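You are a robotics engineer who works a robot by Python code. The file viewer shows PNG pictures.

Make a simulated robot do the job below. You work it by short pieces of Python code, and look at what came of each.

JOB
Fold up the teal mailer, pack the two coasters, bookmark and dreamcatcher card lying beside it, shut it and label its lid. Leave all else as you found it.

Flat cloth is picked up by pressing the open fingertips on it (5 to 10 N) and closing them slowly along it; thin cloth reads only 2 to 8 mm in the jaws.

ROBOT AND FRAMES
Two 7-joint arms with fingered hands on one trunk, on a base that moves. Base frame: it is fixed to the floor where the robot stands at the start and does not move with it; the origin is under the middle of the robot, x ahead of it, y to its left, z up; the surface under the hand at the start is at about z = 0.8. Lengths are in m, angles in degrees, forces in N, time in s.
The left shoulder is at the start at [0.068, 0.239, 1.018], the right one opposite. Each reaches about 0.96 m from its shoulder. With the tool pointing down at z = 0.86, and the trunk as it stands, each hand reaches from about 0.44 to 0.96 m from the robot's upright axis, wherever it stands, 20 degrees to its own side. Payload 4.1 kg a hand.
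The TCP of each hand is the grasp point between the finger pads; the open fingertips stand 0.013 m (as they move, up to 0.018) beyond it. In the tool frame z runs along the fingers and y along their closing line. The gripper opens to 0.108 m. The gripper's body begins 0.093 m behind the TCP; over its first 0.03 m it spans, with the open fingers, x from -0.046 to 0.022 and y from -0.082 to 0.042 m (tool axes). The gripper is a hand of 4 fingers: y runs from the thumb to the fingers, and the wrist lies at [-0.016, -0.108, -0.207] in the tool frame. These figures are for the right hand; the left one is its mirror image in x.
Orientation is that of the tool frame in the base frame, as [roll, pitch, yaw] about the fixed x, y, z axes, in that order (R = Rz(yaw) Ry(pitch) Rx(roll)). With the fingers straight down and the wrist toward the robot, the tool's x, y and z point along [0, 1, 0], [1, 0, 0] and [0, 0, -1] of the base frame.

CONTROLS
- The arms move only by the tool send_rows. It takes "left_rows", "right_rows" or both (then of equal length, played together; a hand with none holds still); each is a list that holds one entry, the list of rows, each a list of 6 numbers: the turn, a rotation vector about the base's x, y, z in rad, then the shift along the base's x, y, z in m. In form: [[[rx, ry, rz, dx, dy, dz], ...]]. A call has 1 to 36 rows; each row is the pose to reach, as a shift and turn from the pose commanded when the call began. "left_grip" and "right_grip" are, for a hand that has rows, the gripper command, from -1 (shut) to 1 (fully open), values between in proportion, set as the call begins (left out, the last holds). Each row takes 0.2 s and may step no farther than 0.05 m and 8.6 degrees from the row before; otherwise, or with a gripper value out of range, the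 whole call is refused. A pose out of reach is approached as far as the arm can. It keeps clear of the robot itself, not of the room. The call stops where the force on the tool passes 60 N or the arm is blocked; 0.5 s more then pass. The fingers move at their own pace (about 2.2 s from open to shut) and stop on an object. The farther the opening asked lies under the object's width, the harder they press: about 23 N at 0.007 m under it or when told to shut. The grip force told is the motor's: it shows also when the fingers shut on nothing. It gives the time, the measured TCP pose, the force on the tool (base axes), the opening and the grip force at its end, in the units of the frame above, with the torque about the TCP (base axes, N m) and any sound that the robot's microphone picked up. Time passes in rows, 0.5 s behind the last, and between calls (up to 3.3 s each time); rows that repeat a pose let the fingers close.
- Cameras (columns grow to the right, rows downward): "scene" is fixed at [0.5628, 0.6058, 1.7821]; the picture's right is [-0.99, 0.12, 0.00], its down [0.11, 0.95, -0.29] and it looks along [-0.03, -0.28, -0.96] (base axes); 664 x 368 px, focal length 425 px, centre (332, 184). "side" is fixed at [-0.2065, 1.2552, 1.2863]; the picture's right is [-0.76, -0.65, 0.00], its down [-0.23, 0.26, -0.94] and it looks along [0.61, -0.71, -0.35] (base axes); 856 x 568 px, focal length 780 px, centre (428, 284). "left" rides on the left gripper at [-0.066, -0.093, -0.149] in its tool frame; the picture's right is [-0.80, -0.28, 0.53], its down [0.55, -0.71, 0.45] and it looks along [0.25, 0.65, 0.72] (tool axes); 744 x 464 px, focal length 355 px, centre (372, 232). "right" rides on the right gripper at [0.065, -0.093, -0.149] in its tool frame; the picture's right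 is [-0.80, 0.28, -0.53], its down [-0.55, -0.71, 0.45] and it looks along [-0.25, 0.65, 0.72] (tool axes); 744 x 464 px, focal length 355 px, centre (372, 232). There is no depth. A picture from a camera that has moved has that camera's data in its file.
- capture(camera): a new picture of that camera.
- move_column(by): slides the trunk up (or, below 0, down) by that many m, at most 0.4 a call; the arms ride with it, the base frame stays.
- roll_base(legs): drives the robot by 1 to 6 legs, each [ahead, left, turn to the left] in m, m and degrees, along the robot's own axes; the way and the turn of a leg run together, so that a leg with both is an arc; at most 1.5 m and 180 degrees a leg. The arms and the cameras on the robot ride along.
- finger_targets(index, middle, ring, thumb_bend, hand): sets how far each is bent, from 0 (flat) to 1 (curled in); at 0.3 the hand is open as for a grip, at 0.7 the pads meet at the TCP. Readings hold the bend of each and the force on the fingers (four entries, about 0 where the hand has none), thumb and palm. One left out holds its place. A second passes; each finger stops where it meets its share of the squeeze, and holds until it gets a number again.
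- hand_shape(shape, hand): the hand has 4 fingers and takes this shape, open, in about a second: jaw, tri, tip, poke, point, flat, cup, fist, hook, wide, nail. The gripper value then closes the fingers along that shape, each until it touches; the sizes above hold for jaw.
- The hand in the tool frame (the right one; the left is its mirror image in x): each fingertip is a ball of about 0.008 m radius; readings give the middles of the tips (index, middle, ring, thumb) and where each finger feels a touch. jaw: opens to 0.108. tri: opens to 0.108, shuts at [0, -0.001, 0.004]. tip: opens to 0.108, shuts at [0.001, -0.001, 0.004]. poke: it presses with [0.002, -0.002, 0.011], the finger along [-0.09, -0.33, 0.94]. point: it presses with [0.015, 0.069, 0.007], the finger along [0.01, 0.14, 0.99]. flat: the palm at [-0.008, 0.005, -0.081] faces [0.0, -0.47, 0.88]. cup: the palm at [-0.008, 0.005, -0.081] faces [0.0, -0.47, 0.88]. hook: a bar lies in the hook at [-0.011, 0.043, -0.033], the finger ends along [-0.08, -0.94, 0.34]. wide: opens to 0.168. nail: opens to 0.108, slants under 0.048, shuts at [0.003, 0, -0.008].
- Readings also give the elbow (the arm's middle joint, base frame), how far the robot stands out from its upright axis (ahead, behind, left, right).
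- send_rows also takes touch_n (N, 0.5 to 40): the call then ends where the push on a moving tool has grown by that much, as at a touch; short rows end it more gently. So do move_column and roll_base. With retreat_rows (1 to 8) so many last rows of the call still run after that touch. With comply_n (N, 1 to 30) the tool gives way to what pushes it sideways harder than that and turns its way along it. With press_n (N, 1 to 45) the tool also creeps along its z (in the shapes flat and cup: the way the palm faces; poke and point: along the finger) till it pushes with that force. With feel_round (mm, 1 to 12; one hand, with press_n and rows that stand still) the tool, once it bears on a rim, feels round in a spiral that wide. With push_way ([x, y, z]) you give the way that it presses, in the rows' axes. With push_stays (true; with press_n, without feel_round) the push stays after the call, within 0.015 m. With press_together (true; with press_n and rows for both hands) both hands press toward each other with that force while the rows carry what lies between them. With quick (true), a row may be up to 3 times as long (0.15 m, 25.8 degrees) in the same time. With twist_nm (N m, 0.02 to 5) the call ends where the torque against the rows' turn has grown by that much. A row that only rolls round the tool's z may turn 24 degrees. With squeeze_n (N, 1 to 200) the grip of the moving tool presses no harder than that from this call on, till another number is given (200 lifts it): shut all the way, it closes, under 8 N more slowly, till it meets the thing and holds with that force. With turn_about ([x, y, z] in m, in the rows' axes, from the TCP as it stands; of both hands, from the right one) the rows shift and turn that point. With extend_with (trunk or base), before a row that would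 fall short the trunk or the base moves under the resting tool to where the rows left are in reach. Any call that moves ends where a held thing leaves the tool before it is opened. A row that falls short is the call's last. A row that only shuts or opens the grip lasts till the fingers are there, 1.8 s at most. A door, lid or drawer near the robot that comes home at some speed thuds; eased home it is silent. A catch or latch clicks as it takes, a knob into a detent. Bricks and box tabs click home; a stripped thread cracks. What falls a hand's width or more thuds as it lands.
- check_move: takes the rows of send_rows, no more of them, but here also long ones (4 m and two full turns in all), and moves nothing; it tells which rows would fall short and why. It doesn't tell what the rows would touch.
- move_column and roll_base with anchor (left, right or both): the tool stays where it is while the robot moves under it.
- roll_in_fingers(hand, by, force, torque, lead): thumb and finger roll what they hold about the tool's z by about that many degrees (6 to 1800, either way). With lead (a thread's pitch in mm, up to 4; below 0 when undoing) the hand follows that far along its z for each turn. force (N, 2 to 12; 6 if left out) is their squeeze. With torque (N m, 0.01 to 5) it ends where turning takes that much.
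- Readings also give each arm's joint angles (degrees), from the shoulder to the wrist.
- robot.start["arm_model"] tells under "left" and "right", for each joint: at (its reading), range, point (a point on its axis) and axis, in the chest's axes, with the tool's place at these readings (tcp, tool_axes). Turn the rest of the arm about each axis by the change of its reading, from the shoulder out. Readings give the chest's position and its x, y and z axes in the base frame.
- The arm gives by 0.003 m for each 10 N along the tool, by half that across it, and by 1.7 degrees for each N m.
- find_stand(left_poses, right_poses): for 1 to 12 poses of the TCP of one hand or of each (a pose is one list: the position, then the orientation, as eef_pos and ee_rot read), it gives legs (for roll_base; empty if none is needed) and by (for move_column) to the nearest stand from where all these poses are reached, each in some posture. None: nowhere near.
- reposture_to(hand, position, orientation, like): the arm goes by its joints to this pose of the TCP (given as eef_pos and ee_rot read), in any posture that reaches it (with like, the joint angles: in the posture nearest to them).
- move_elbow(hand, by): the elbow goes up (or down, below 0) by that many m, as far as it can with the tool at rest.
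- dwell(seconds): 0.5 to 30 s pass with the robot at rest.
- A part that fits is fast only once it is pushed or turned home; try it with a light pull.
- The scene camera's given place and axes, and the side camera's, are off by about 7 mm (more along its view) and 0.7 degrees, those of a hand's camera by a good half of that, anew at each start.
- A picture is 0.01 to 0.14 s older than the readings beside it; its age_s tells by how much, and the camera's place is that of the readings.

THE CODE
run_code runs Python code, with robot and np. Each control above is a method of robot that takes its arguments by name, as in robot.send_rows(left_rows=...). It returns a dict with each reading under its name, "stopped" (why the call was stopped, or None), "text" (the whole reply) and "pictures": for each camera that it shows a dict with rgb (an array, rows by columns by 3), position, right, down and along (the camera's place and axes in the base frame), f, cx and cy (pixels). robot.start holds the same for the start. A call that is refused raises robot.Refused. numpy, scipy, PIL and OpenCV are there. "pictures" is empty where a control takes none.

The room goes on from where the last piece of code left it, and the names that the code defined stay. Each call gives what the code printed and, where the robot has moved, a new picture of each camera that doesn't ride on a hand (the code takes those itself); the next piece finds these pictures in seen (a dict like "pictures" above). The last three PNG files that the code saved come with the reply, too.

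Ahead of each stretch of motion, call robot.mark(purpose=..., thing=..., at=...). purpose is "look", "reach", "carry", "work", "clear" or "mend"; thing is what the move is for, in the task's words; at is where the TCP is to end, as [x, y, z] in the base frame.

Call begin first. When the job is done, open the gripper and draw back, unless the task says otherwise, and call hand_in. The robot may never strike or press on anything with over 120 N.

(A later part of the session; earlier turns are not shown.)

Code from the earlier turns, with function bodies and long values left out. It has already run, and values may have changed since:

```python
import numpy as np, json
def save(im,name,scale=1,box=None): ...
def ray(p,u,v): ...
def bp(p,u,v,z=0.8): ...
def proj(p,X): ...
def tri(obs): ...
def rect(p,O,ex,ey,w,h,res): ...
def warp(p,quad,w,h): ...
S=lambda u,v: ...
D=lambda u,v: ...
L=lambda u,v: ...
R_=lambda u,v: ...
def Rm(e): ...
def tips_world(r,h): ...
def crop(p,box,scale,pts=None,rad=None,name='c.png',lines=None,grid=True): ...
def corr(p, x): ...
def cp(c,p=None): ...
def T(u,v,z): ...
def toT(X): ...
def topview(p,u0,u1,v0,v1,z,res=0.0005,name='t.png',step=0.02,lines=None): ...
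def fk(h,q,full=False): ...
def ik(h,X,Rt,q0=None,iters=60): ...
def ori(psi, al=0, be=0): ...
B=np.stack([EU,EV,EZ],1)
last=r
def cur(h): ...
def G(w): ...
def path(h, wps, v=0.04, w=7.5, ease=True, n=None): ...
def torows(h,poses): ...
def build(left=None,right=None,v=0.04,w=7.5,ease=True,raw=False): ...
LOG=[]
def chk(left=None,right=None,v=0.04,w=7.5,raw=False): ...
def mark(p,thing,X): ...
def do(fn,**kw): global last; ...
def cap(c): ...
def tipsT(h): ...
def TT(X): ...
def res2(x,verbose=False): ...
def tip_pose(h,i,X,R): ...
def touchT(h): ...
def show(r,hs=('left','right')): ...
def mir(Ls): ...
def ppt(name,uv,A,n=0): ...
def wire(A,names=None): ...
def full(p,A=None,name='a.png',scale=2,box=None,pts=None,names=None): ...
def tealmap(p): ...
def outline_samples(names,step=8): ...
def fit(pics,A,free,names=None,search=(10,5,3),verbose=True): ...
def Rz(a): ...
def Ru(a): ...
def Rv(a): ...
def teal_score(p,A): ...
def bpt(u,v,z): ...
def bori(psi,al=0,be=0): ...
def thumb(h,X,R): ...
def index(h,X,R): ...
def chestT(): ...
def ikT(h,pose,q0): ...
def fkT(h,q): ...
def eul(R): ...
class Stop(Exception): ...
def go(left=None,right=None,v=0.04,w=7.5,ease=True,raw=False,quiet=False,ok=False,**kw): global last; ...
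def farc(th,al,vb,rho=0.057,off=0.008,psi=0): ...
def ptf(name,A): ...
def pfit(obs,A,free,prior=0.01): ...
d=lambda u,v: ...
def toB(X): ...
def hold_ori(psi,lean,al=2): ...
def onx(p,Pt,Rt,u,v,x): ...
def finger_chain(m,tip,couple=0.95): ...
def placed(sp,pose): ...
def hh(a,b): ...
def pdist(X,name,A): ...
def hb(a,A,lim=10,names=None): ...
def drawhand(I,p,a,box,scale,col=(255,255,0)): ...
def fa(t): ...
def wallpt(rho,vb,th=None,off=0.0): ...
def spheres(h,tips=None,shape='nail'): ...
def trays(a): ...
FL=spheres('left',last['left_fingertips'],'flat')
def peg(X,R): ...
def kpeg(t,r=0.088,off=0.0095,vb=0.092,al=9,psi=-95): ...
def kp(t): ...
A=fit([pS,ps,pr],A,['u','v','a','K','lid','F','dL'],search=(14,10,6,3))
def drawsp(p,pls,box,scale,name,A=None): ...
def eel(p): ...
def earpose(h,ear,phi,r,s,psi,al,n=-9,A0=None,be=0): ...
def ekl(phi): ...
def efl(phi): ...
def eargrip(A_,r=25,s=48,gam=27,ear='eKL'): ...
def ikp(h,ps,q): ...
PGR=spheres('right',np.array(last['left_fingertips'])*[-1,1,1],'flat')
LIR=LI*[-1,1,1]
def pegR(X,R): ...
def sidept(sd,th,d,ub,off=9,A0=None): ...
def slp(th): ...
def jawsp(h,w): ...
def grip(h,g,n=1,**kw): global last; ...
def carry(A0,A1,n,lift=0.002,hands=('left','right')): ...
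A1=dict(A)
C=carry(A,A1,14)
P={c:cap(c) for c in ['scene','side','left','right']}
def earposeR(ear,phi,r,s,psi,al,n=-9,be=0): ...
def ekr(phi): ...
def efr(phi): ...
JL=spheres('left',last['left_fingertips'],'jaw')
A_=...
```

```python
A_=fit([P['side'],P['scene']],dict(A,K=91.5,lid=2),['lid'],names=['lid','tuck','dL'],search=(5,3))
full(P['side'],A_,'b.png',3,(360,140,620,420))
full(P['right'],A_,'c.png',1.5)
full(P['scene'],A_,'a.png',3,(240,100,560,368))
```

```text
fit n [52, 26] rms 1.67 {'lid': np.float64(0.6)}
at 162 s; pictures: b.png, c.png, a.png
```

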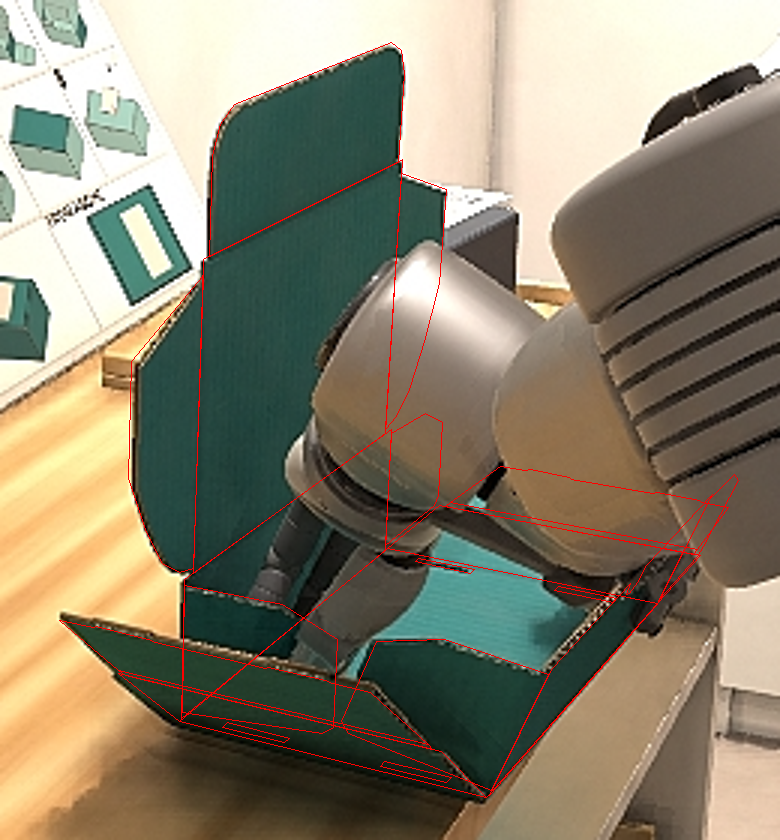

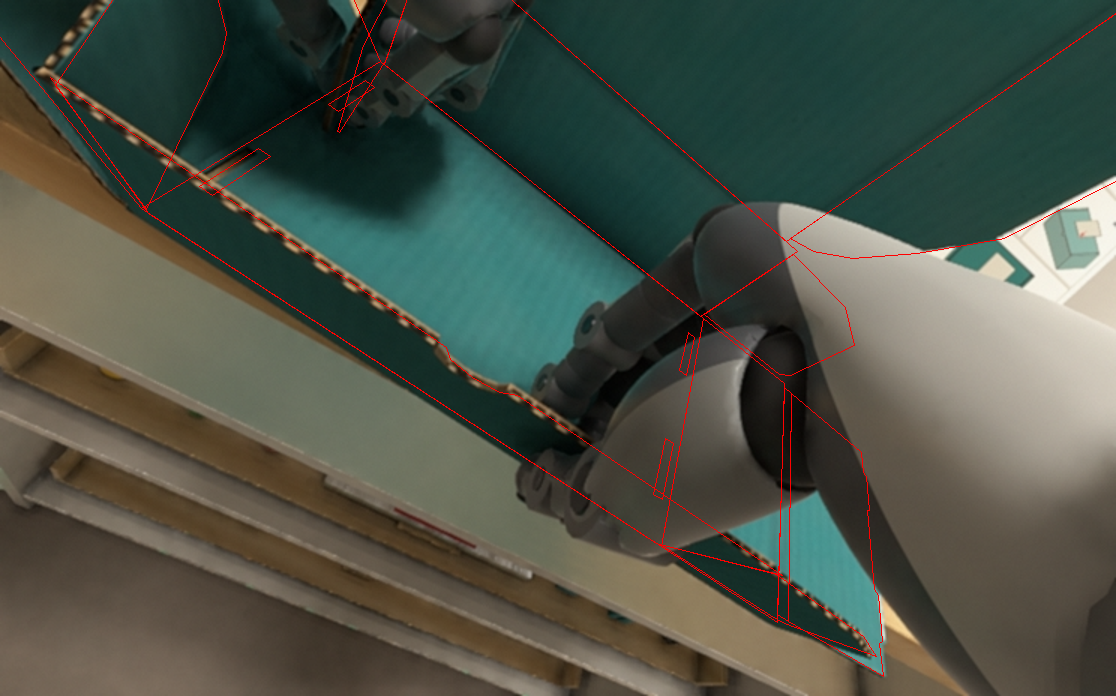

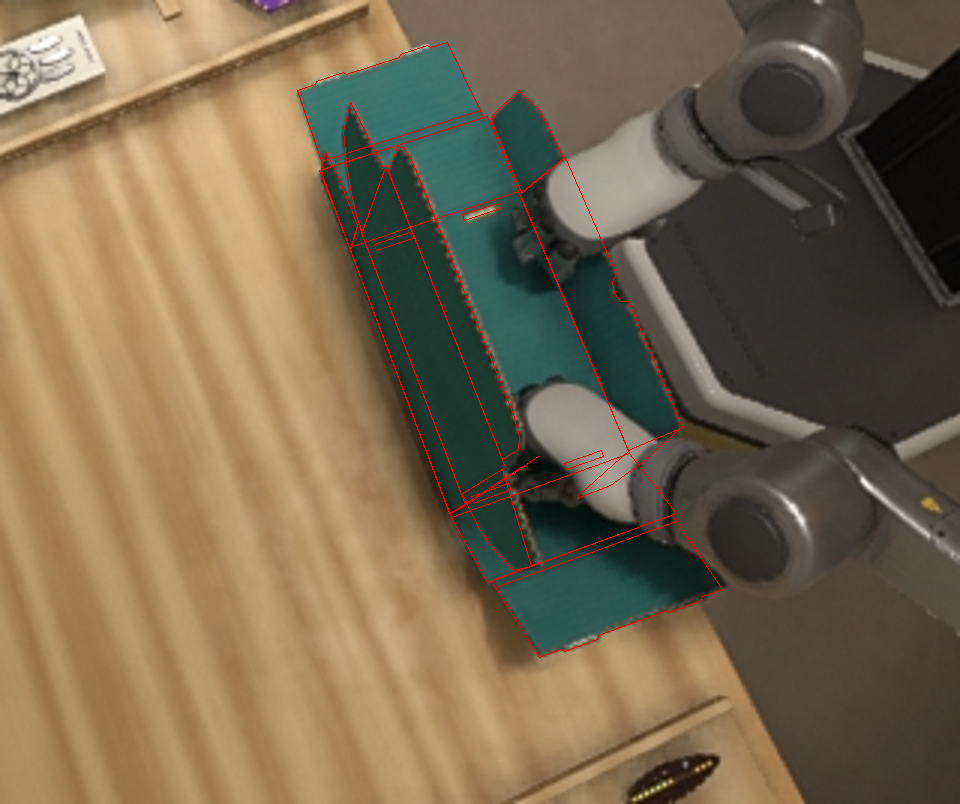

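```python
A.update(K=91.5,lid=0.6,eKR=0)
p0,R0_=cur('right')
W=[(p0+[-0.004,-0.002,0.03],R0_),(bpt(-0.088,-0.07,0.895),bori(10,-3)),(bpt(-0.04,-0.2,0.915),bori(50,-8)),(bpt(0.045,-0.305,0.905),bori(88,-10))]
FLR=(FL[0]*[-1,1,1],FL[1],FL[2])
for w_ in W: print(hb(placed(jawsp('right',0.035),w_),A,lim=15),trays(placed(jawsp('right',0.035),w_)))
print(hb(placed(FLR,W[-1]),A,lim=25))
chk(right=W,v=0.035)
mark('reach','teal mailer: right back ear',W[-1][0])
grip('right',G(0.035),squeeze_n=200)
go(right=W,v=0.035,quiet=True)
do('hand_shape',shape='flat',hand='right')
do('finger_targets',hand='right',middle=1.0,ring=1.0)
print(last['right_fingertips'],last['right_bend'])
P={c:cap(c) for c in ['scene','side','right']}
full(P['right'],A,'c.png',1.5)
full(P['scene'],A,'a.png',3,(240,60,560,330))
```

```text
{'F': (7, 't3')} {}
{} {}
{} {}
{} {}
{}
rows [15]
every row is in reach
right fingertips at the last pose, as now bent (base frame): [[0.459, 0.137, 0.897], [0.478, 0.142, 0.899], [0.494, 0.145, 0.903], [0.47, 0.124, 0.903]]
t 164.3 stopped: None
  left T [-70.8  98.2 821.6] rot [-179.9, -26.6, 25.9] F [-3.4  0.9 20.5] w 0.0 ff [17.9, 4.0, 2.0, 0.0, 24.7, 0.0] q [56.6, 49.1, -88.1, 102.7, 30.0, -26.5, 6.9]
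     touch T [[-77.4, 99.5, 814.0], [-60.4, 102.0, 823.4], [-46.9, 102.2, 834.7], [-72.3, 102.9, 819.4]]
  right T [-193.3  -34.5  830.4] rot [179.0, -0.4, 104.0] F [ 0.   0.1 -0.2] w 0.0362 ff [0.0, 0.0, 0.1, 0.0, 0.0, 0.0] q [64.3, 35.5, -101.4, 119.9, 18.5, -84.9, 117.4]
  >> left_still pressing with: 22
t 169.4 stopped: None
  left T [-70.6  98.1 821.3] rot [-179.8, -26.6, 25.8] F [-2.2  1.1 22.2] w 0.0 ff [18.1, 4.1, 1.7, 0.1, 25.4, 0.1] q [56.8, 49.4, -88.1, 103.1, 30.1, -26.6, 7.0]
     touch T [[-76.7, 99.2, 814.7], [-61.0, 101.6, 822.9], [-47.0, 102.8, 834.5], [-71.3, 102.9, 818.7]]
  right T [ -84.  -306.4  902.7] rot [-170.0, -0.2, -170.2] F [-0.2 -0.1  0. ] w 0.1039 ff [0.0, 0.0, 0.0, 0.0, 0.0, 0.0] q [82.5, 64.6, -100.7, 92.8, 122.8, -44.2, -57.0]
  >> left_still pressing with: 22
t 170.7 stopped: None
  left T [-70.6  98.1 821.3] rot [-179.8, -26.6, 25.8] F [-2.9  1.4 21.6] w 0.0 ff [17.9, 4.1, 1.8, 0.0, 25.4, 0.1] q [56.8, 49.4, -88.1, 103.1, 30.1, -26.6, 7.0]
     touch T [[-77.0, 99.6, 813.6], [-60.4, 101.7, 822.7], [-47.5, 102.6, 834.2], [-71.9, 103.4, 818.8]]
  right T [ -84.  -306.5  902.6] rot [-170.0, -0.2, -170.2] F [ 0.5  0.8 -0.6] w 0.0353 ff [0.0, 0.1, 0.0, 0.0, 0.0, 0.0] q [82.5, 64.6, -100.7, 92.8, 122.8, -44.2, -57.0]
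  >> left_still pressing with: 22
[[0.0123, 0.103, -0.0272], [-0.0118, 0.0637, 0.0098], [-0.036, 0.0543, 0.0031], [0.0139, 0.0527, -0.0299]] [0.01, 0.28, 0.35, 0.75]
at 171 s; pictures: scene, side, c.png, a.png
```

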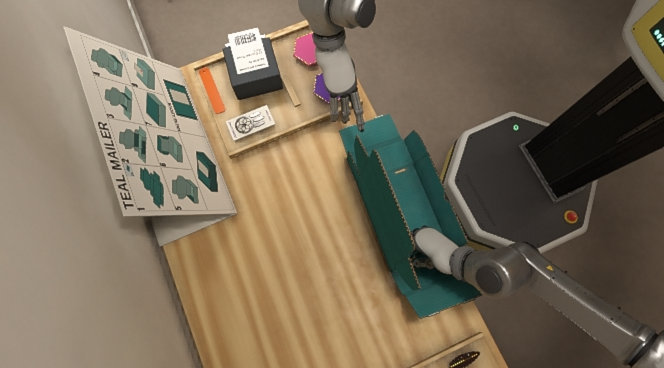

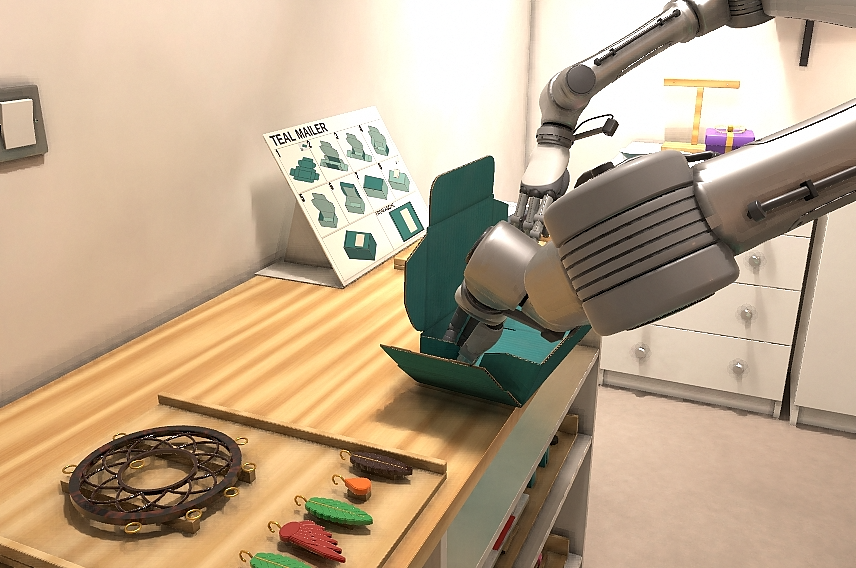

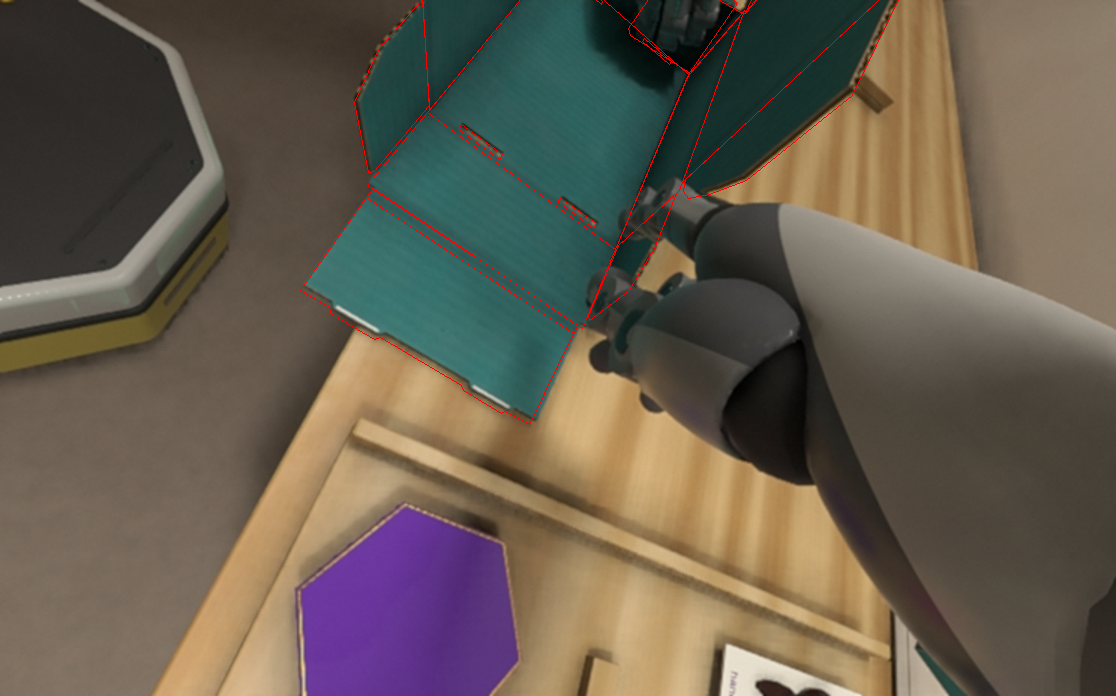

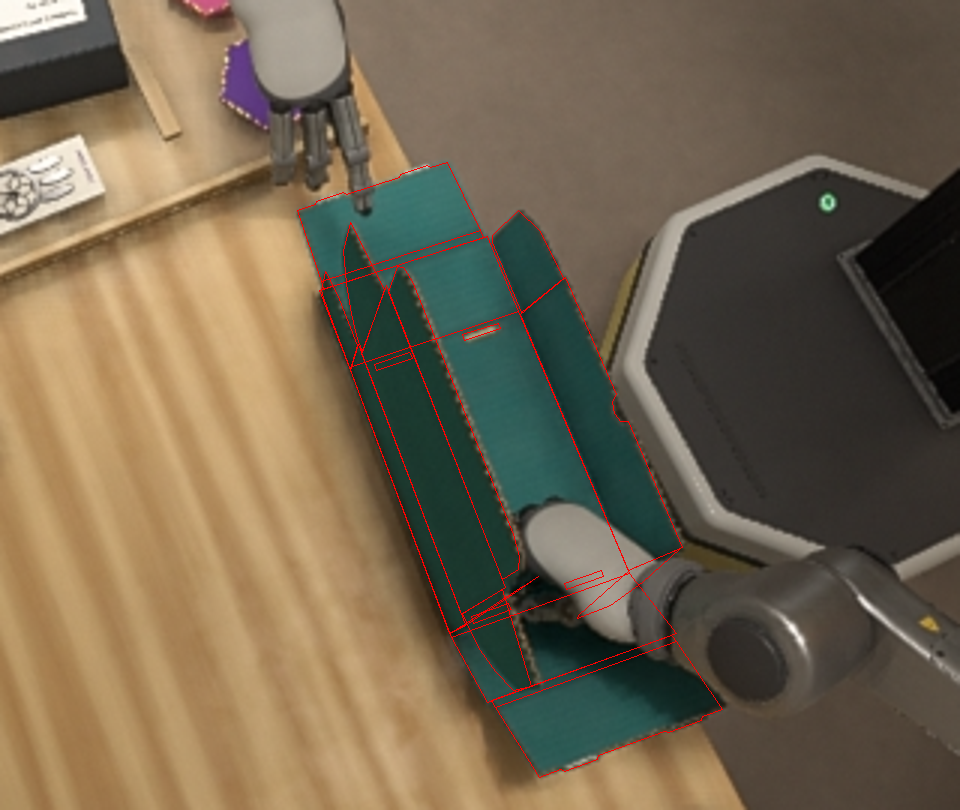

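```python
LIR=np.array([0.0123,0.103,-0.0255])
pre=[pegR(bpt(0.078,-0.203,0.895),bori(94,-10)),pegR(bpt(0.098,-0.185,0.865),bori(98,-10)),ekr(-12)[0]]
for w_ in pre: print(hb(placed(PGR,w_),A,lim=15),trays(placed(PGR,w_)))
W=[ekr(p)[0] for p in (15,35,55,75,95,115,132,149)]
for p in (75,95,115,132,149): print(hb(placed(PGR,ekr(p)[0]),ekr(p)[1],lim=15))
mark('work','teal mailer: right back ear',W[-1][0])
go(right=pre+W,v=0.015)
print(last['right_fingertips'],last['right_bend'])
P={c:cap(c) for c in ['scene','side','right']}
full(P['right'],ekr(149)[1],'c.png',1.5)
full(P['scene'],ekr(149)[1],'a.png',3,(240,60,560,330))
```

```text
{} {}
{} {}
{'eKR': (11, 'i3')} {}
{'eKR': (2, 'i3')}
{'eKR': (2, 'i3')}
{'eKR': (2, 'i3')}
{'eKR': (2, 'i3')}
{'eKR': (2, 'i3')}
t 176.0 stopped: None
  left T [-66.2 103.1 819.7] rot [-179.5, -26.9, 26.3] F [ 4.7 10.5 21.4] w 0.0 ff [23.2, 0.8, 0.0, 0.0, 30.6, 0.0] q [56.3, 49.2, -87.8, 102.2, 29.5, -26.7, 7.1]
     touch T [[-73.8, 103.1, 811.4], [-60.3, 110.9, 823.4], None, [-64.9, 111.4, 817.2]]
  right T [-134.  -169.   824.9] rot [-170.5, 0.0, 156.9] F [ -6.1 -18.1   5.1] w 0.0258 ff [18.4, 0.0, 0.0, 0.0, 0.1, 0.0] q [106.3, 29.5, -147.4, 104.7, 158.2, 12.6, -32.0]
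     touch T [[-78.4, -88.7, 826.5], None, None, None]
  >> left_still pressing with: 22
[[0.0035, 0.0891, -0.0138], [-0.0101, -0.0088, -0.0608], [-0.0281, -0.01, -0.0675], [0.0139, 0.0527, -0.0299]] [0.13, 0.99, 1.0, 0.75]
at 176 s; pictures: scene, side, c.png, a.png
```

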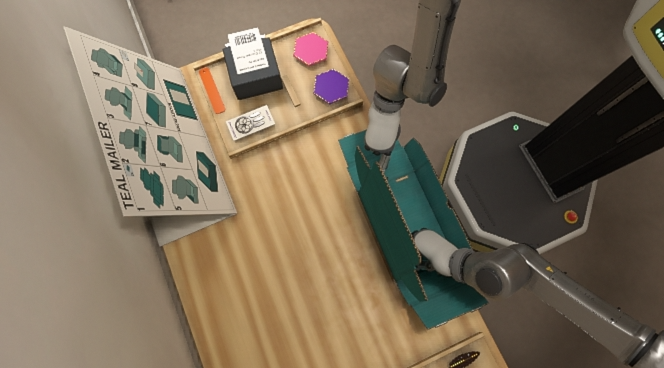

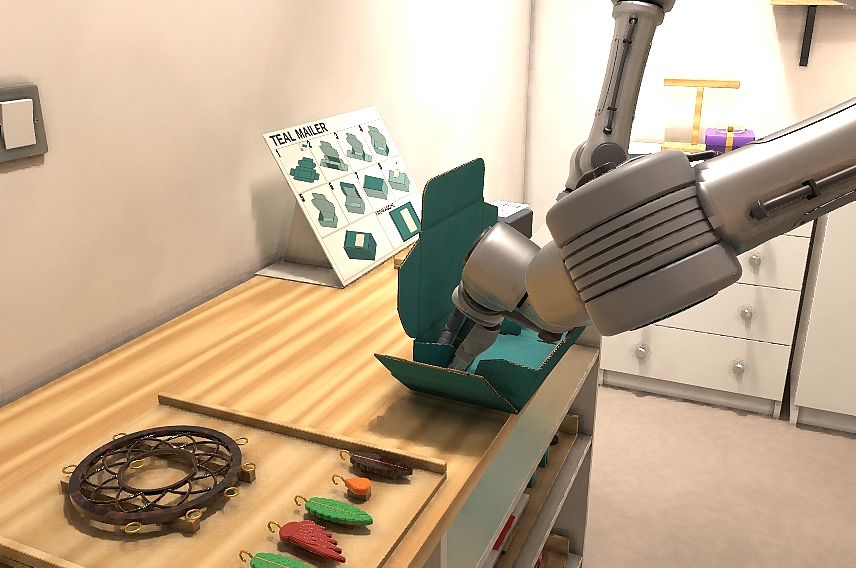

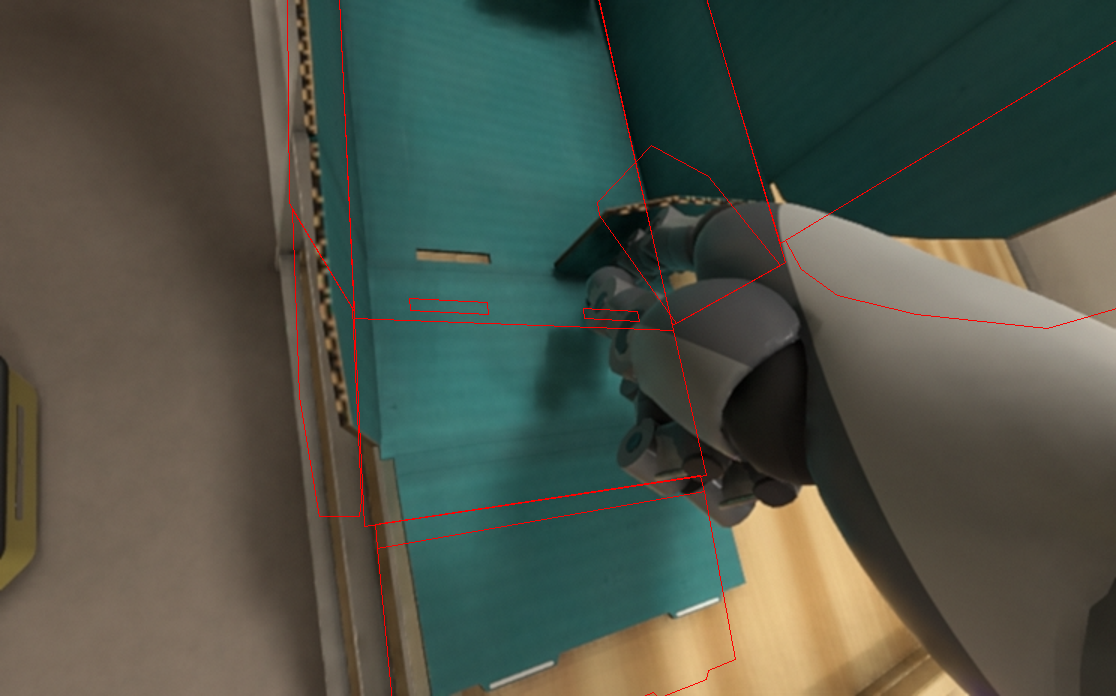

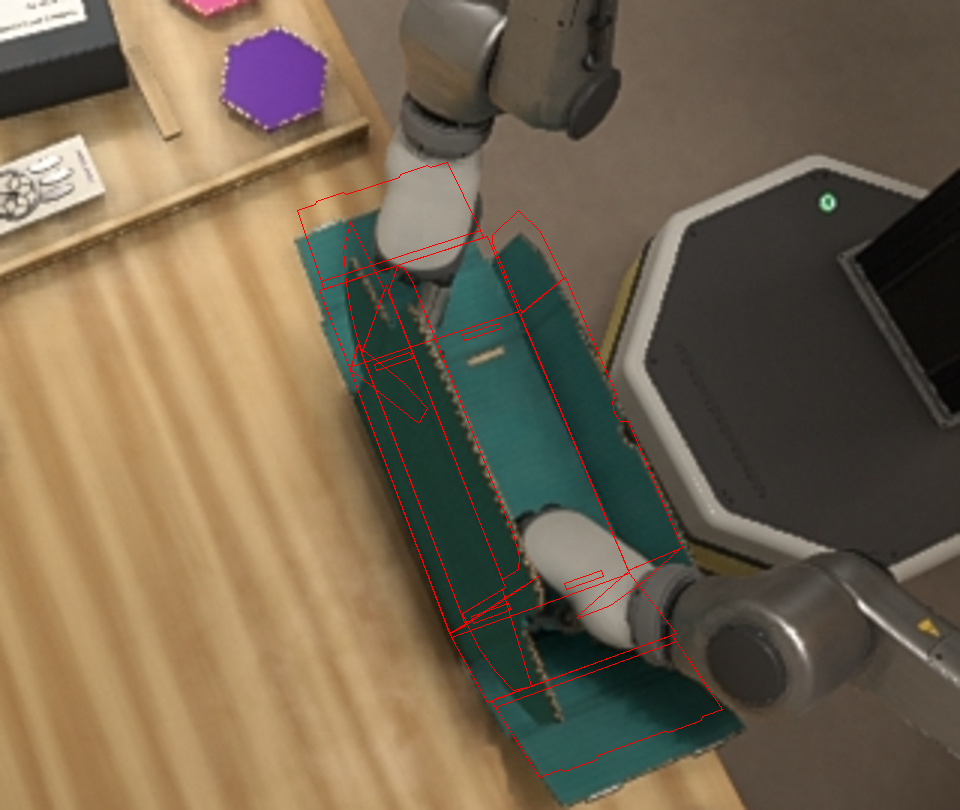

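```python
def rel(h,dT,n=2,rot=None,**kw):
    global last
    d=B@np.asarray(dT,float);rv=np.zeros(3) if rot is None else B@np.radians(rot)
    rows=[[float(x) for x in np.r_[rv*s,d*s]] for s in np.linspace(0,1,n+1)[1:]]
    last=robot.send_rows(**{h+'_rows':[rows]},**kw);LOG.append(last);show(last)
mark('mend','teal mailer: right back ear',cur('right')[0]+[-0.008,-0.024,0])
rel('right',[-0.008,-0.024,0.003],3)
P={c:cap(c) for c in ['scene','side','right','left']}
A_=fit([P['scene'],P['side']],dict(A,v=0.023,u=-0.102,a=-3,eKL=120,eKR=80),['u','v','a','F','oL'],names=['F','oL','tL','iL','oR','tR','iR','eFR','eFL'],search=(8,5,3))
full(P['right'],A_,'c.png',1.5)
full(P['left'],A_,'b.png',1.5)
full(P['scene'],A_,'a.png',3,(240,80,560,350))
print(last['right_elbow'],last['left_elbow'])
```

```text
t 177.3 stopped: None
  left T [-67.5 101.4 820.6] rot [-179.8, -26.7, 26.3] F [ 2.2  8.1 22.2] w 0.0 ff [23.2, 1.2, 0.1, 0.0, 28.0, 0.0] q [56.3, 49.1, -87.8, 102.4, 29.5, -26.7, 7.1]
     touch T [[-74.2, 101.5, 812.4], [-60.6, 108.6, 824.1], None, [-66.1, 108.4, 818.7]]
  right T [-140.7 -185.1  828.8] rot [-169.6, 0.3, 157.9] F [ 0.4 -2.6  0. ] w 0.0333 ff [2.7, 0.1, 0.0, 0.1, 0.0, 0.0] q [106.2, 32.3, -147.1, 105.6, 161.1, 10.9, -38.2]
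     touch T [[-82.8, -89.6, 830.3], None, None, None]
  >> left_still pressing with: 22
fit n [117, 121] rms 1.30 {'u': np.float64(-104.5), 'v': np.float64(23.4), 'a': np.float64(-4.1), 'F': np.float64(68.2), 'oL': np.float64(41.3)}
[0.2952, 0.0999, 1.3806] [0.0013, 0.7911, 1.1323]
at 177 s; pictures: scene, side, c.png, b.png, a.png
```

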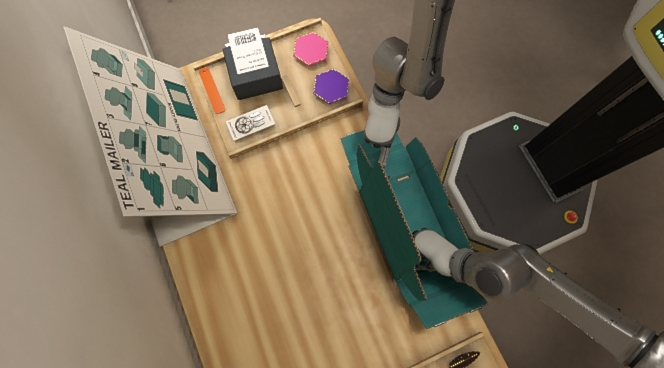

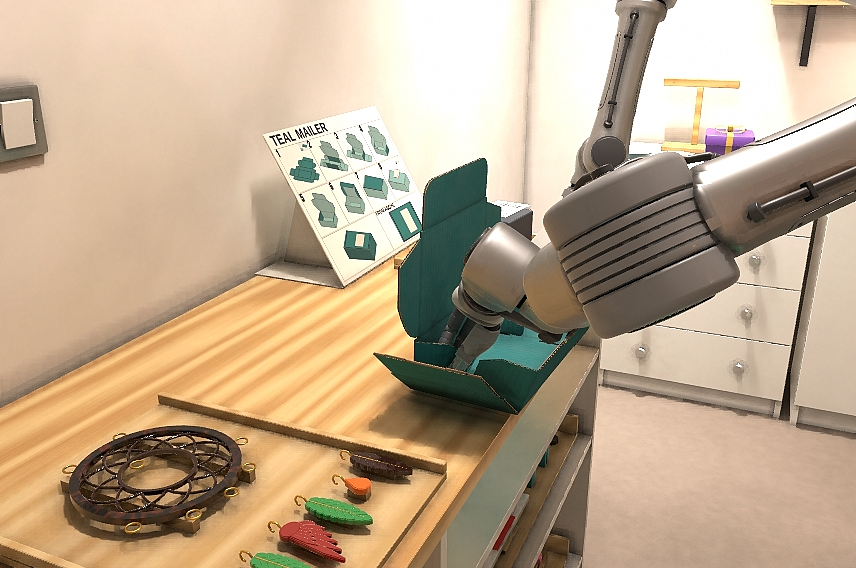

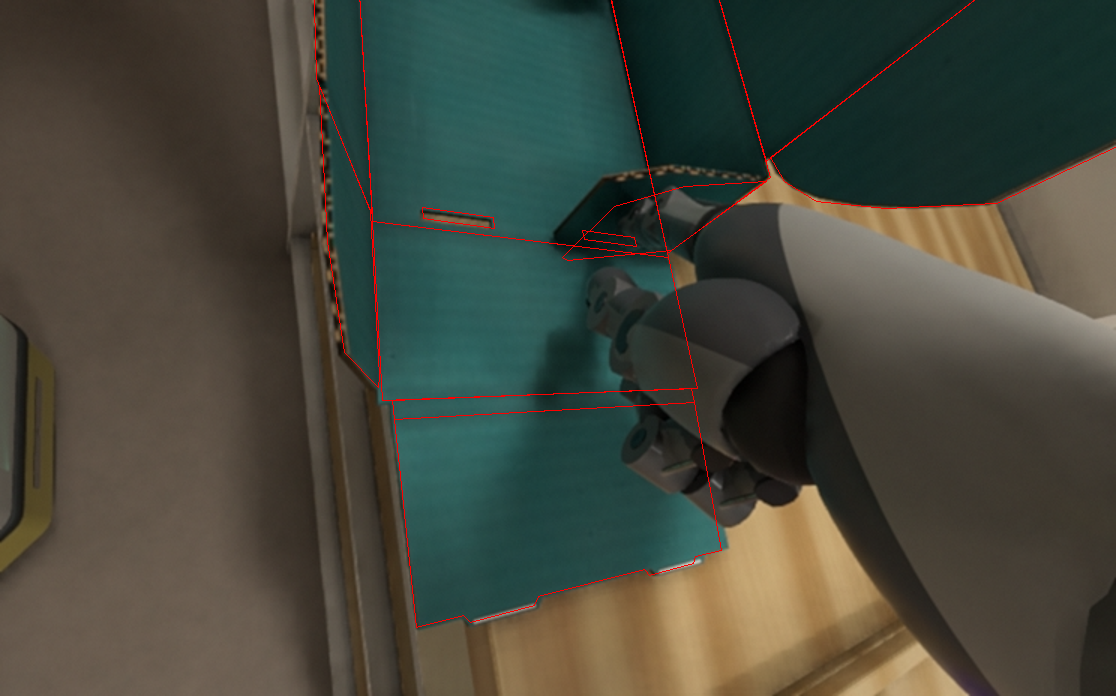

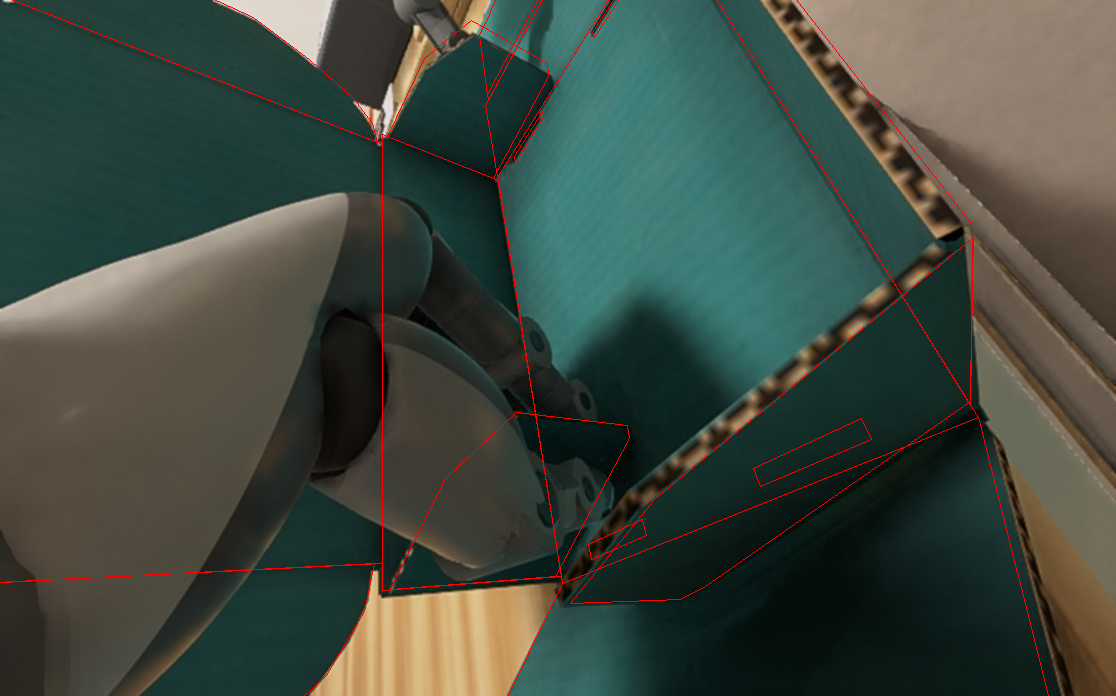

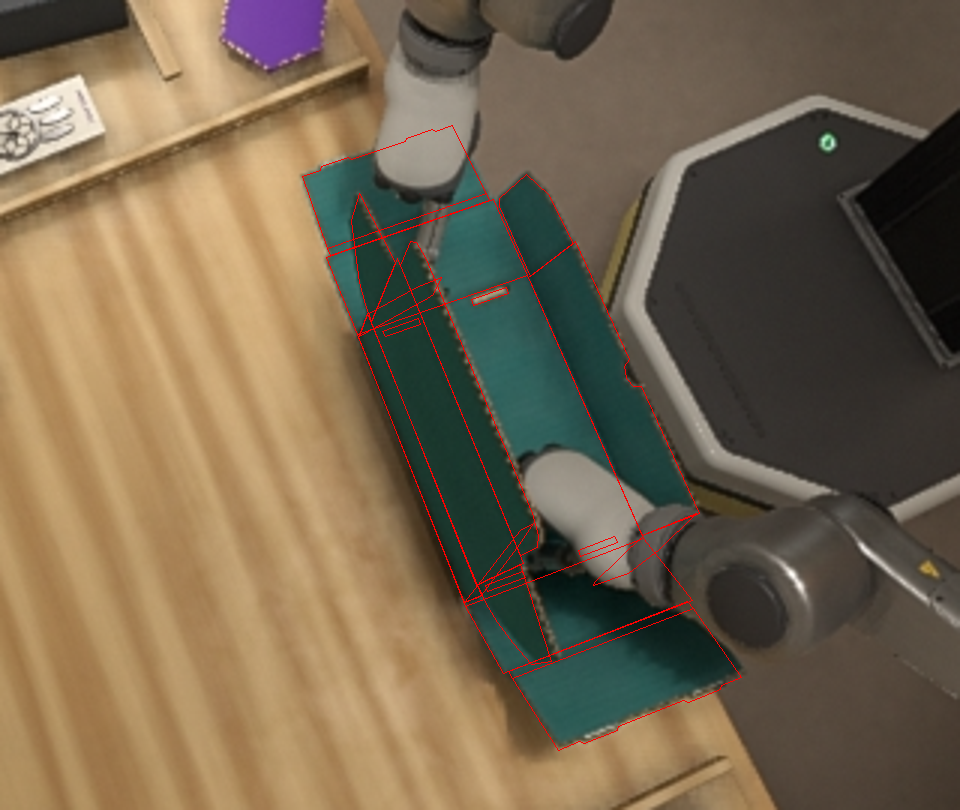

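```python
A.update({k:A_[k] for k in ('u','v','a','F','oL')});A.update(eKL=120,eKR=93)
mark('mend','teal mailer: back wall',cur('left')[0]+[0,0,0.005])
rel('left',[0.002,0.003,0.012],4,rot=[0,0,13])
do('move_elbow',hand='right',by=-0.2)
print(last['right_elbow'])
P={c:cap(c) for c in ['scene','side','right','left']}
A_=fit([P['scene'],P['side']],A,['u','v','a','F','oL'],names=['F','oL','tL','iL','oR','tR','iR','eFR','eFL'],search=(8,5,3))
A_=fit([P['scene'],P['side']],dict(A_,K=87),['K'],names=['lid','tuck','dL','dR'],search=(12,5,3))
full(P['right'],A_,'c.png',1.5)
full(P['side'],A_,'b.png',3,(360,140,620,420))
full(P['scene'],A_,'a.png',3,(240,80,560,350))
```

```text
t 178.6 stopped: None
  left T [-68.1 104.1 823.2] rot [179.9, -26.1, 38.8] F [0.7 2.4 1.2] w 0.0 ff [14.4, 4.7, 0.6, 0.0, 20.8, 0.0] q [50.4, 46.8, -80.3, 104.5, 21.3, -39.1, 18.0]
     touch T [[-74.7, 102.8, 816.0], [-60.4, 110.4, 824.9], [-48.1, 115.5, 835.9], [-70.2, 108.7, 820.4]]
  right T [-141.8 -184.5  827.5] rot [-169.8, 0.1, 158.2] F [ 0.1 -1.9  0.7] w 0.035 ff [0.9, 0.0, 0.1, 0.0, 0.0, 0.0] q [106.3, 32.5, -146.8, 105.8, 161.0, 10.9, -38.5]
     touch T [[-83.7, -85.7, 832.3], None, None, None]
t 179.5 stopped: None
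  left T [-68.7 103.2 822.3] rot [179.9, -26.1, 38.7] F [-0.1  2.4  1.9] w 0.0 ff [13.9, 4.6, 1.0, 0.0, 20.7, 0.0] q [50.4, 46.8, -80.4, 104.5, 21.3, -39.1, 17.9]
     touch T [[-75.2, 102.7, 815.7], [-62.1, 109.6, 825.9], [-47.8, 114.8, 835.9], [-69.8, 108.3, 819.4]]
  right T [-141.9 -184.2  827.3] rot [-169.8, 0.0, 158.2] F [-0.1  0.1 -0.4] w 0.0354 ff [0.7, 0.0, 0.0, 0.0, 0.0, 0.0] q [106.2, 32.6, -146.8, 105.8, 161.0, 10.9, -38.5]
     touch T [[-85.1, -85.2, 831.4], None, None, None]
[0.2986, 0.0987, 1.3796]
fit n [112, 89] rms 1.17 {'u': np.float64(-106.2), 'v': np.float64(20.7), 'a': np.float64(-3.9), 'F': np.float64(68.8), 'oL': np.float64(40.9)}
fit n [39, 46] rms 2.21 {'K': np.float64(89.2)}
at 180 s; pictures: scene, side, c.png, b.png, a.png
```

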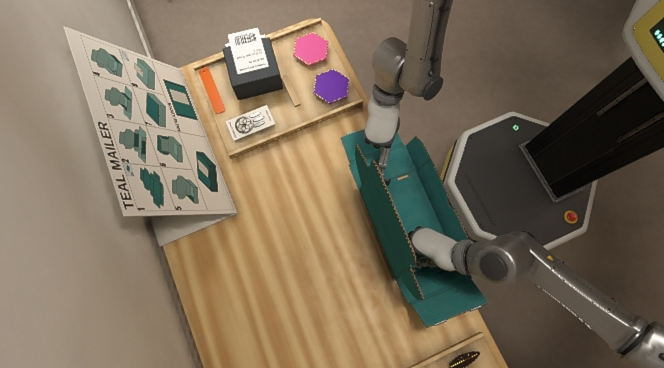

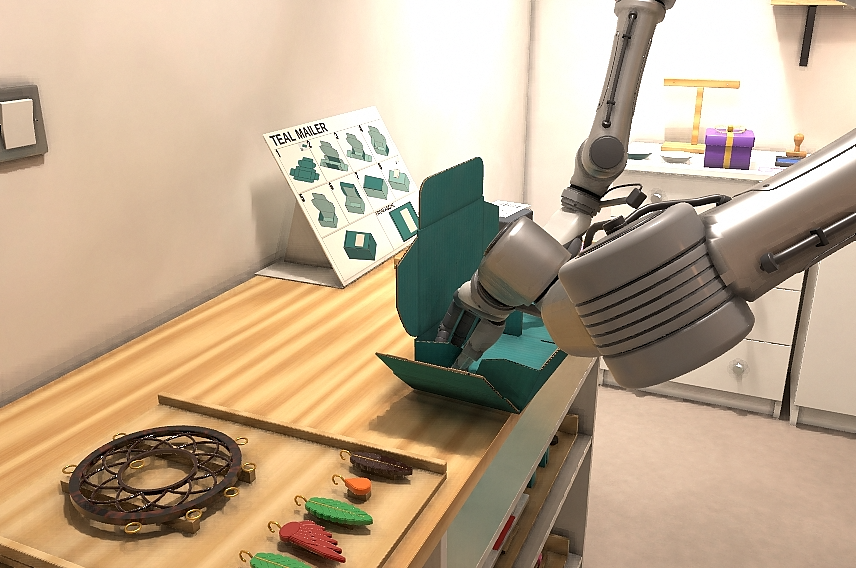

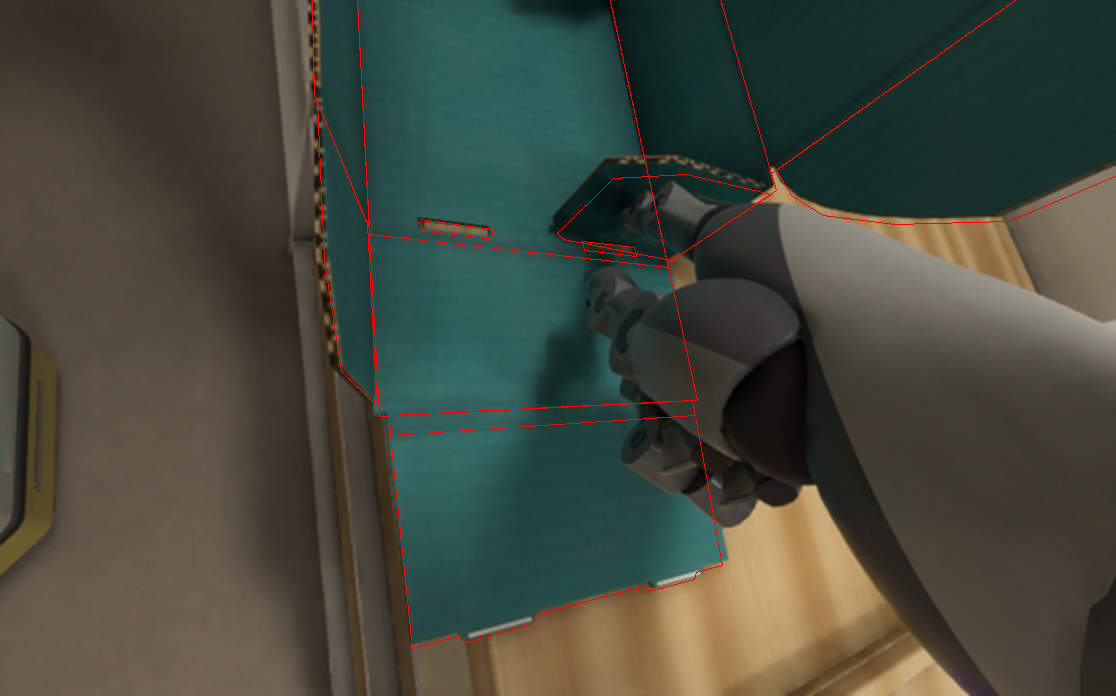

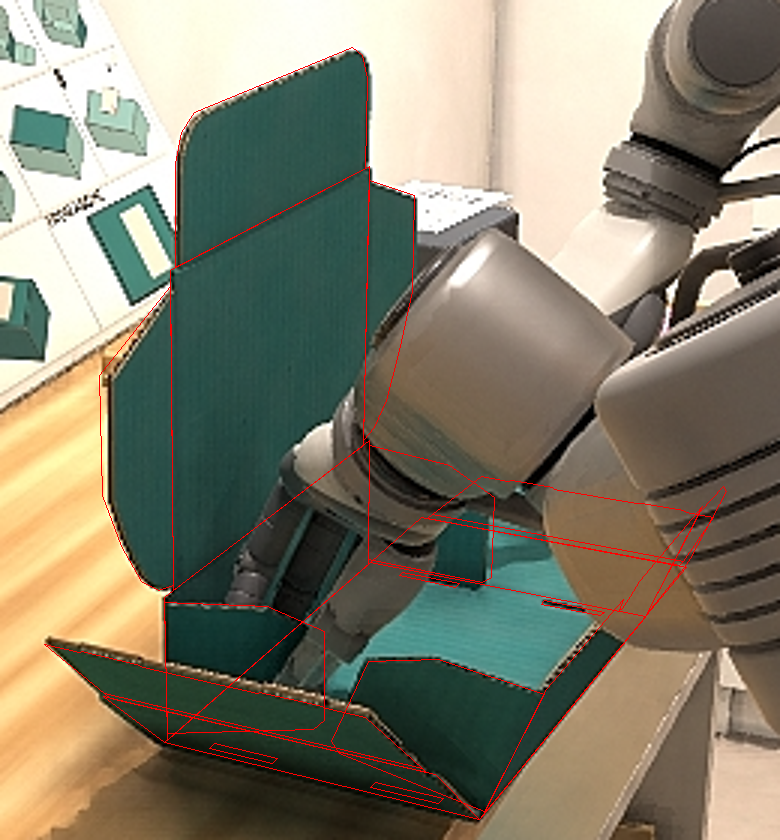

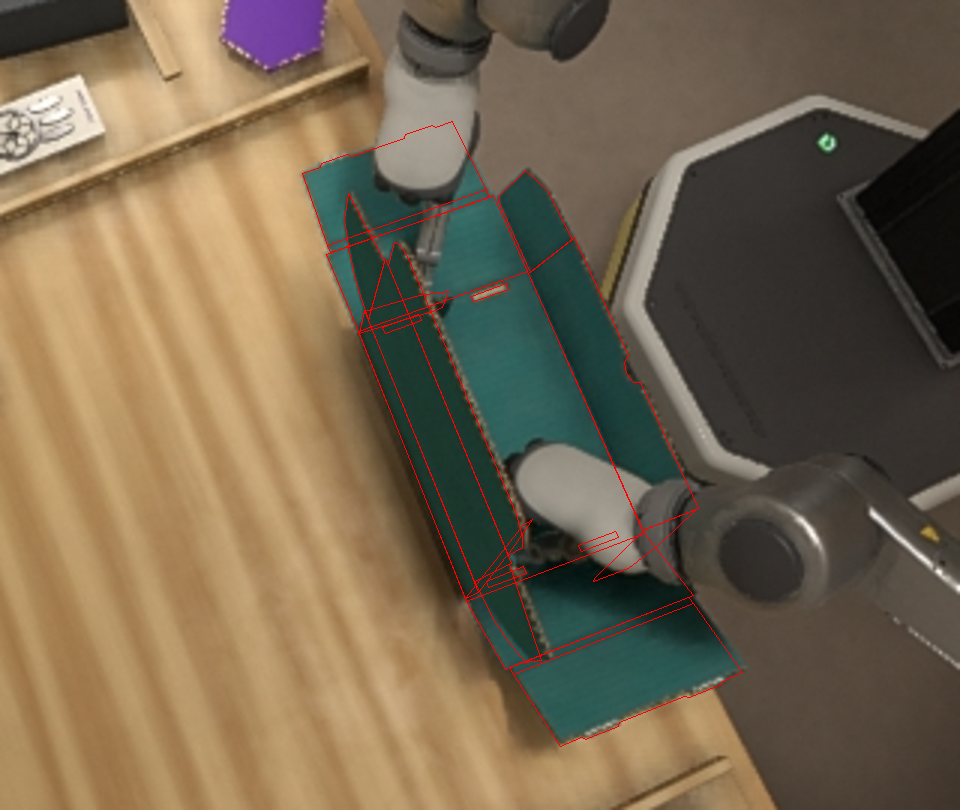

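```python
A.update(A_)
print([l for l in last['text'].split('\n') if 'elbow' in l or 'allow' in l])
A_=pfit([(P['right'],'eKR',(81,-180),np.array([553,222])/1.5),(P['right'],'eKR',(124,-180),np.array([606,158])/1.5),(P['right'],'eKR',(137,-155),np.array([672,156])/1.5)],A,['eKR'])
tb=toB(tipsT('right')[0]);print(tb*1000, (tb-toB(ppt('eKR',(104,-163),A_)))*1000)
A['eKR']=92
out=[pegR(bpt(0.022,-0.150,0.843),bori(64,-10)),pegR(bpt(-0.04,-0.195,0.850),bori(66,-10)),pegR(bpt(-0.088,-0.200,0.845),bori(70,-10)),pegR(bpt(-0.108,-0.182,0.840),bori(72,-10))]
W=[efr(p)[0] for p in (-4,15,35,55,75,95,115,132,149)]
chk(right=out+W,v=0.025)
q=np.array(last['right_joint angles'])
for w_ in out+W[::2]:
    r=ikT('right',w_,q);q=r[0];print(q.round(),round(r[2]))
```

```text
['left_elbow: [-0.0108, 0.7794, 1.0991]', 'right_elbow: [0.2986, 0.0987, 1.3796]']
{'eKR': np.float64(100.7)} res [ 2.6 -4.2  3.6  0.2  8.4  3.3]
[  28.25416294 -113.0725092   834.32651321] [  5.4212049  -12.33827239   2.62124189]
rows [16]
every row is in reach
right fingertips at the last pose, as now bent (base frame): [[0.324, 0.361, 0.833], [0.355, 0.262, 0.891], [0.372, 0.263, 0.897], [0.327, 0.313, 0.847]]
[ 104.   41. -147.  107.  132.    6.  -26.] 0
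[ 106.   49. -147.  116.  144.    8.  -45.] 0
[ 105.   50. -147.  121.  149.   10.  -56.] 0
[ 105.   48. -147.  123.  152.   13.  -59.] 0
[ 105.   44. -147.  122.  152.   14.  -56.] 0
[ 105.   44. -147.  116.  139.    8.  -44.] 0
[ 104.   43. -145.  113.  128.    5.  -34.] 2
[ 104.   38. -144.  110.  125.    4.  -29.] 3
[ 106.   32. -145.  110.  128.    5.  -30.] 2
at 180 s; pictures: scene, side
```

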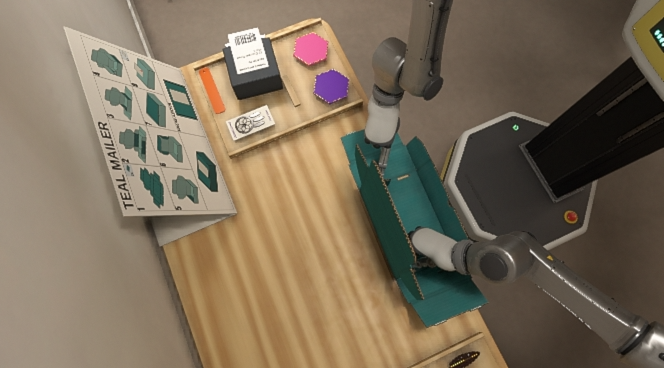

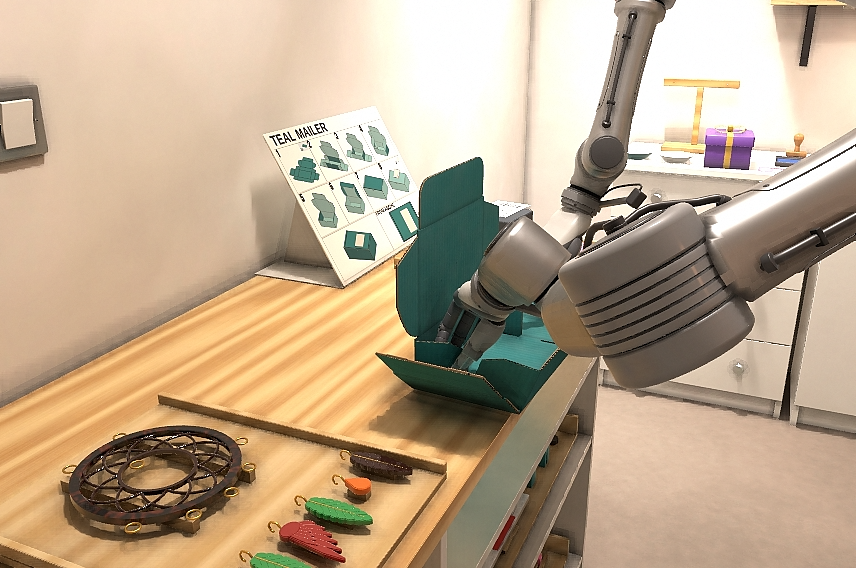

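```python
a0=pegR(bpt(0.0,-0.175,0.895),bori(64,-10));a1=pegR(bpt(-0.10,-0.195,0.885),bori(72,-10))
q0=ikT('right',a0,last['right_joint angles'])[0]
def jpath(h,q0,q1,sp,n=11):
    for s in np.linspace(0,1,n):
        X,R,pj=fkT(h,q0+(q1-q0)*s);pl=placed(sp,(X,R));print(round(s,1),(X*1000).round(),'tip',((X+R@LIR)*1000).round(),'low',round((pl[0][:,2]-pl[1]).min()*1000),hb(pl,A,lim=30),trays(pl),'elbow',(pj[3]*1000).round())
for g in ([34,69,-63,127,61,-50,-2],[60,70,-95,122,80,-30,-10]):
    q1=ikT('right',a1,g)[0];print(q0.round(),q1.round());jpath('right',q0,q1,PGR,7)
```

```text
[ 111.   48. -147.  115.  135.    4.  -30.] [ 35.  74. -58. 131.  69. -53.  -6.]
0.0 [-155. -234.  894.] tip [-114. -136.  905.] low 895 {} {} elbow [-300. -378. 1427.]
0.2 [-222. -171.  859.] tip [-194.  -69.  877.] low 867 {'F': (11, 'i3'), 'eFR': (16, 'i3')} {} elbow [-298. -420. 1361.]
0.3 [-265. -134.  852.] tip [-245.  -32.  876.] low 867 {'eFR': (15, 'r1')} {} elbow [-312. -460. 1301.]
0.5 [-282. -126.  855.] tip [-267.  -25.  884.] low 875 {'eFR': (27, 'r1')} {} elbow [-342. -498. 1250.]
0.7 [-278. -147.  860.] tip [-265.  -45.  888.] low 878 {} {} elbow [-383. -533. 1211.]
0.8 [-263. -196.  866.] tip [-245.  -93.  886.] low 877 {} {} elbow [-433. -563. 1186.]
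1.0 [-247. -270.  878.] tip [-219. -167.  885.] low 876 {} {} elbow [-486. -588. 1175.]
[ 111.   48. -147.  115.  135.    4.  -30.] [ 46.  78. -72. 131.  69. -45.  -2.]
0.0 [-155. -234.  894.] tip [-114. -136.  905.] low 895 {} {} elbow [-300. -378. 1427.]
0.2 [-214. -185.  864.] tip [-183.  -84.  880.] low 871 {'F': (24, 'i3'), 'eFR': (24, 'i3')} {} elbow [-301. -421. 1371.]
0.3 [-252. -158.  855.] tip [-229.  -56.  877.] low 868 {'F': (13, 'i3'), 'eFR': (24, 'i3')} {} elbow [-316. -461. 1321.]
0.5 [-270. -153.  855.] tip [-251.  -51.  881.] low 872 {'eFR': (27, 'r1')} {} elbow [-343. -499. 1278.]
0.7 [-271. -171.  859.] tip [-253.  -68.  883.] low 874 {} {} elbow [-379. -534. 1245.]
0.8 [-261. -211.  865.] tip [-240. -107.  883.] low 874 {'eFR': (27, 'i3')} {} elbow [-423. -563. 1224.]
1.0 [-247. -270.  878.] tip [-219. -167.  885.] low 876 {} {} elbow [-469. -587. 1215.]
at 180 s; pictures: none, as the robot has not moved
```

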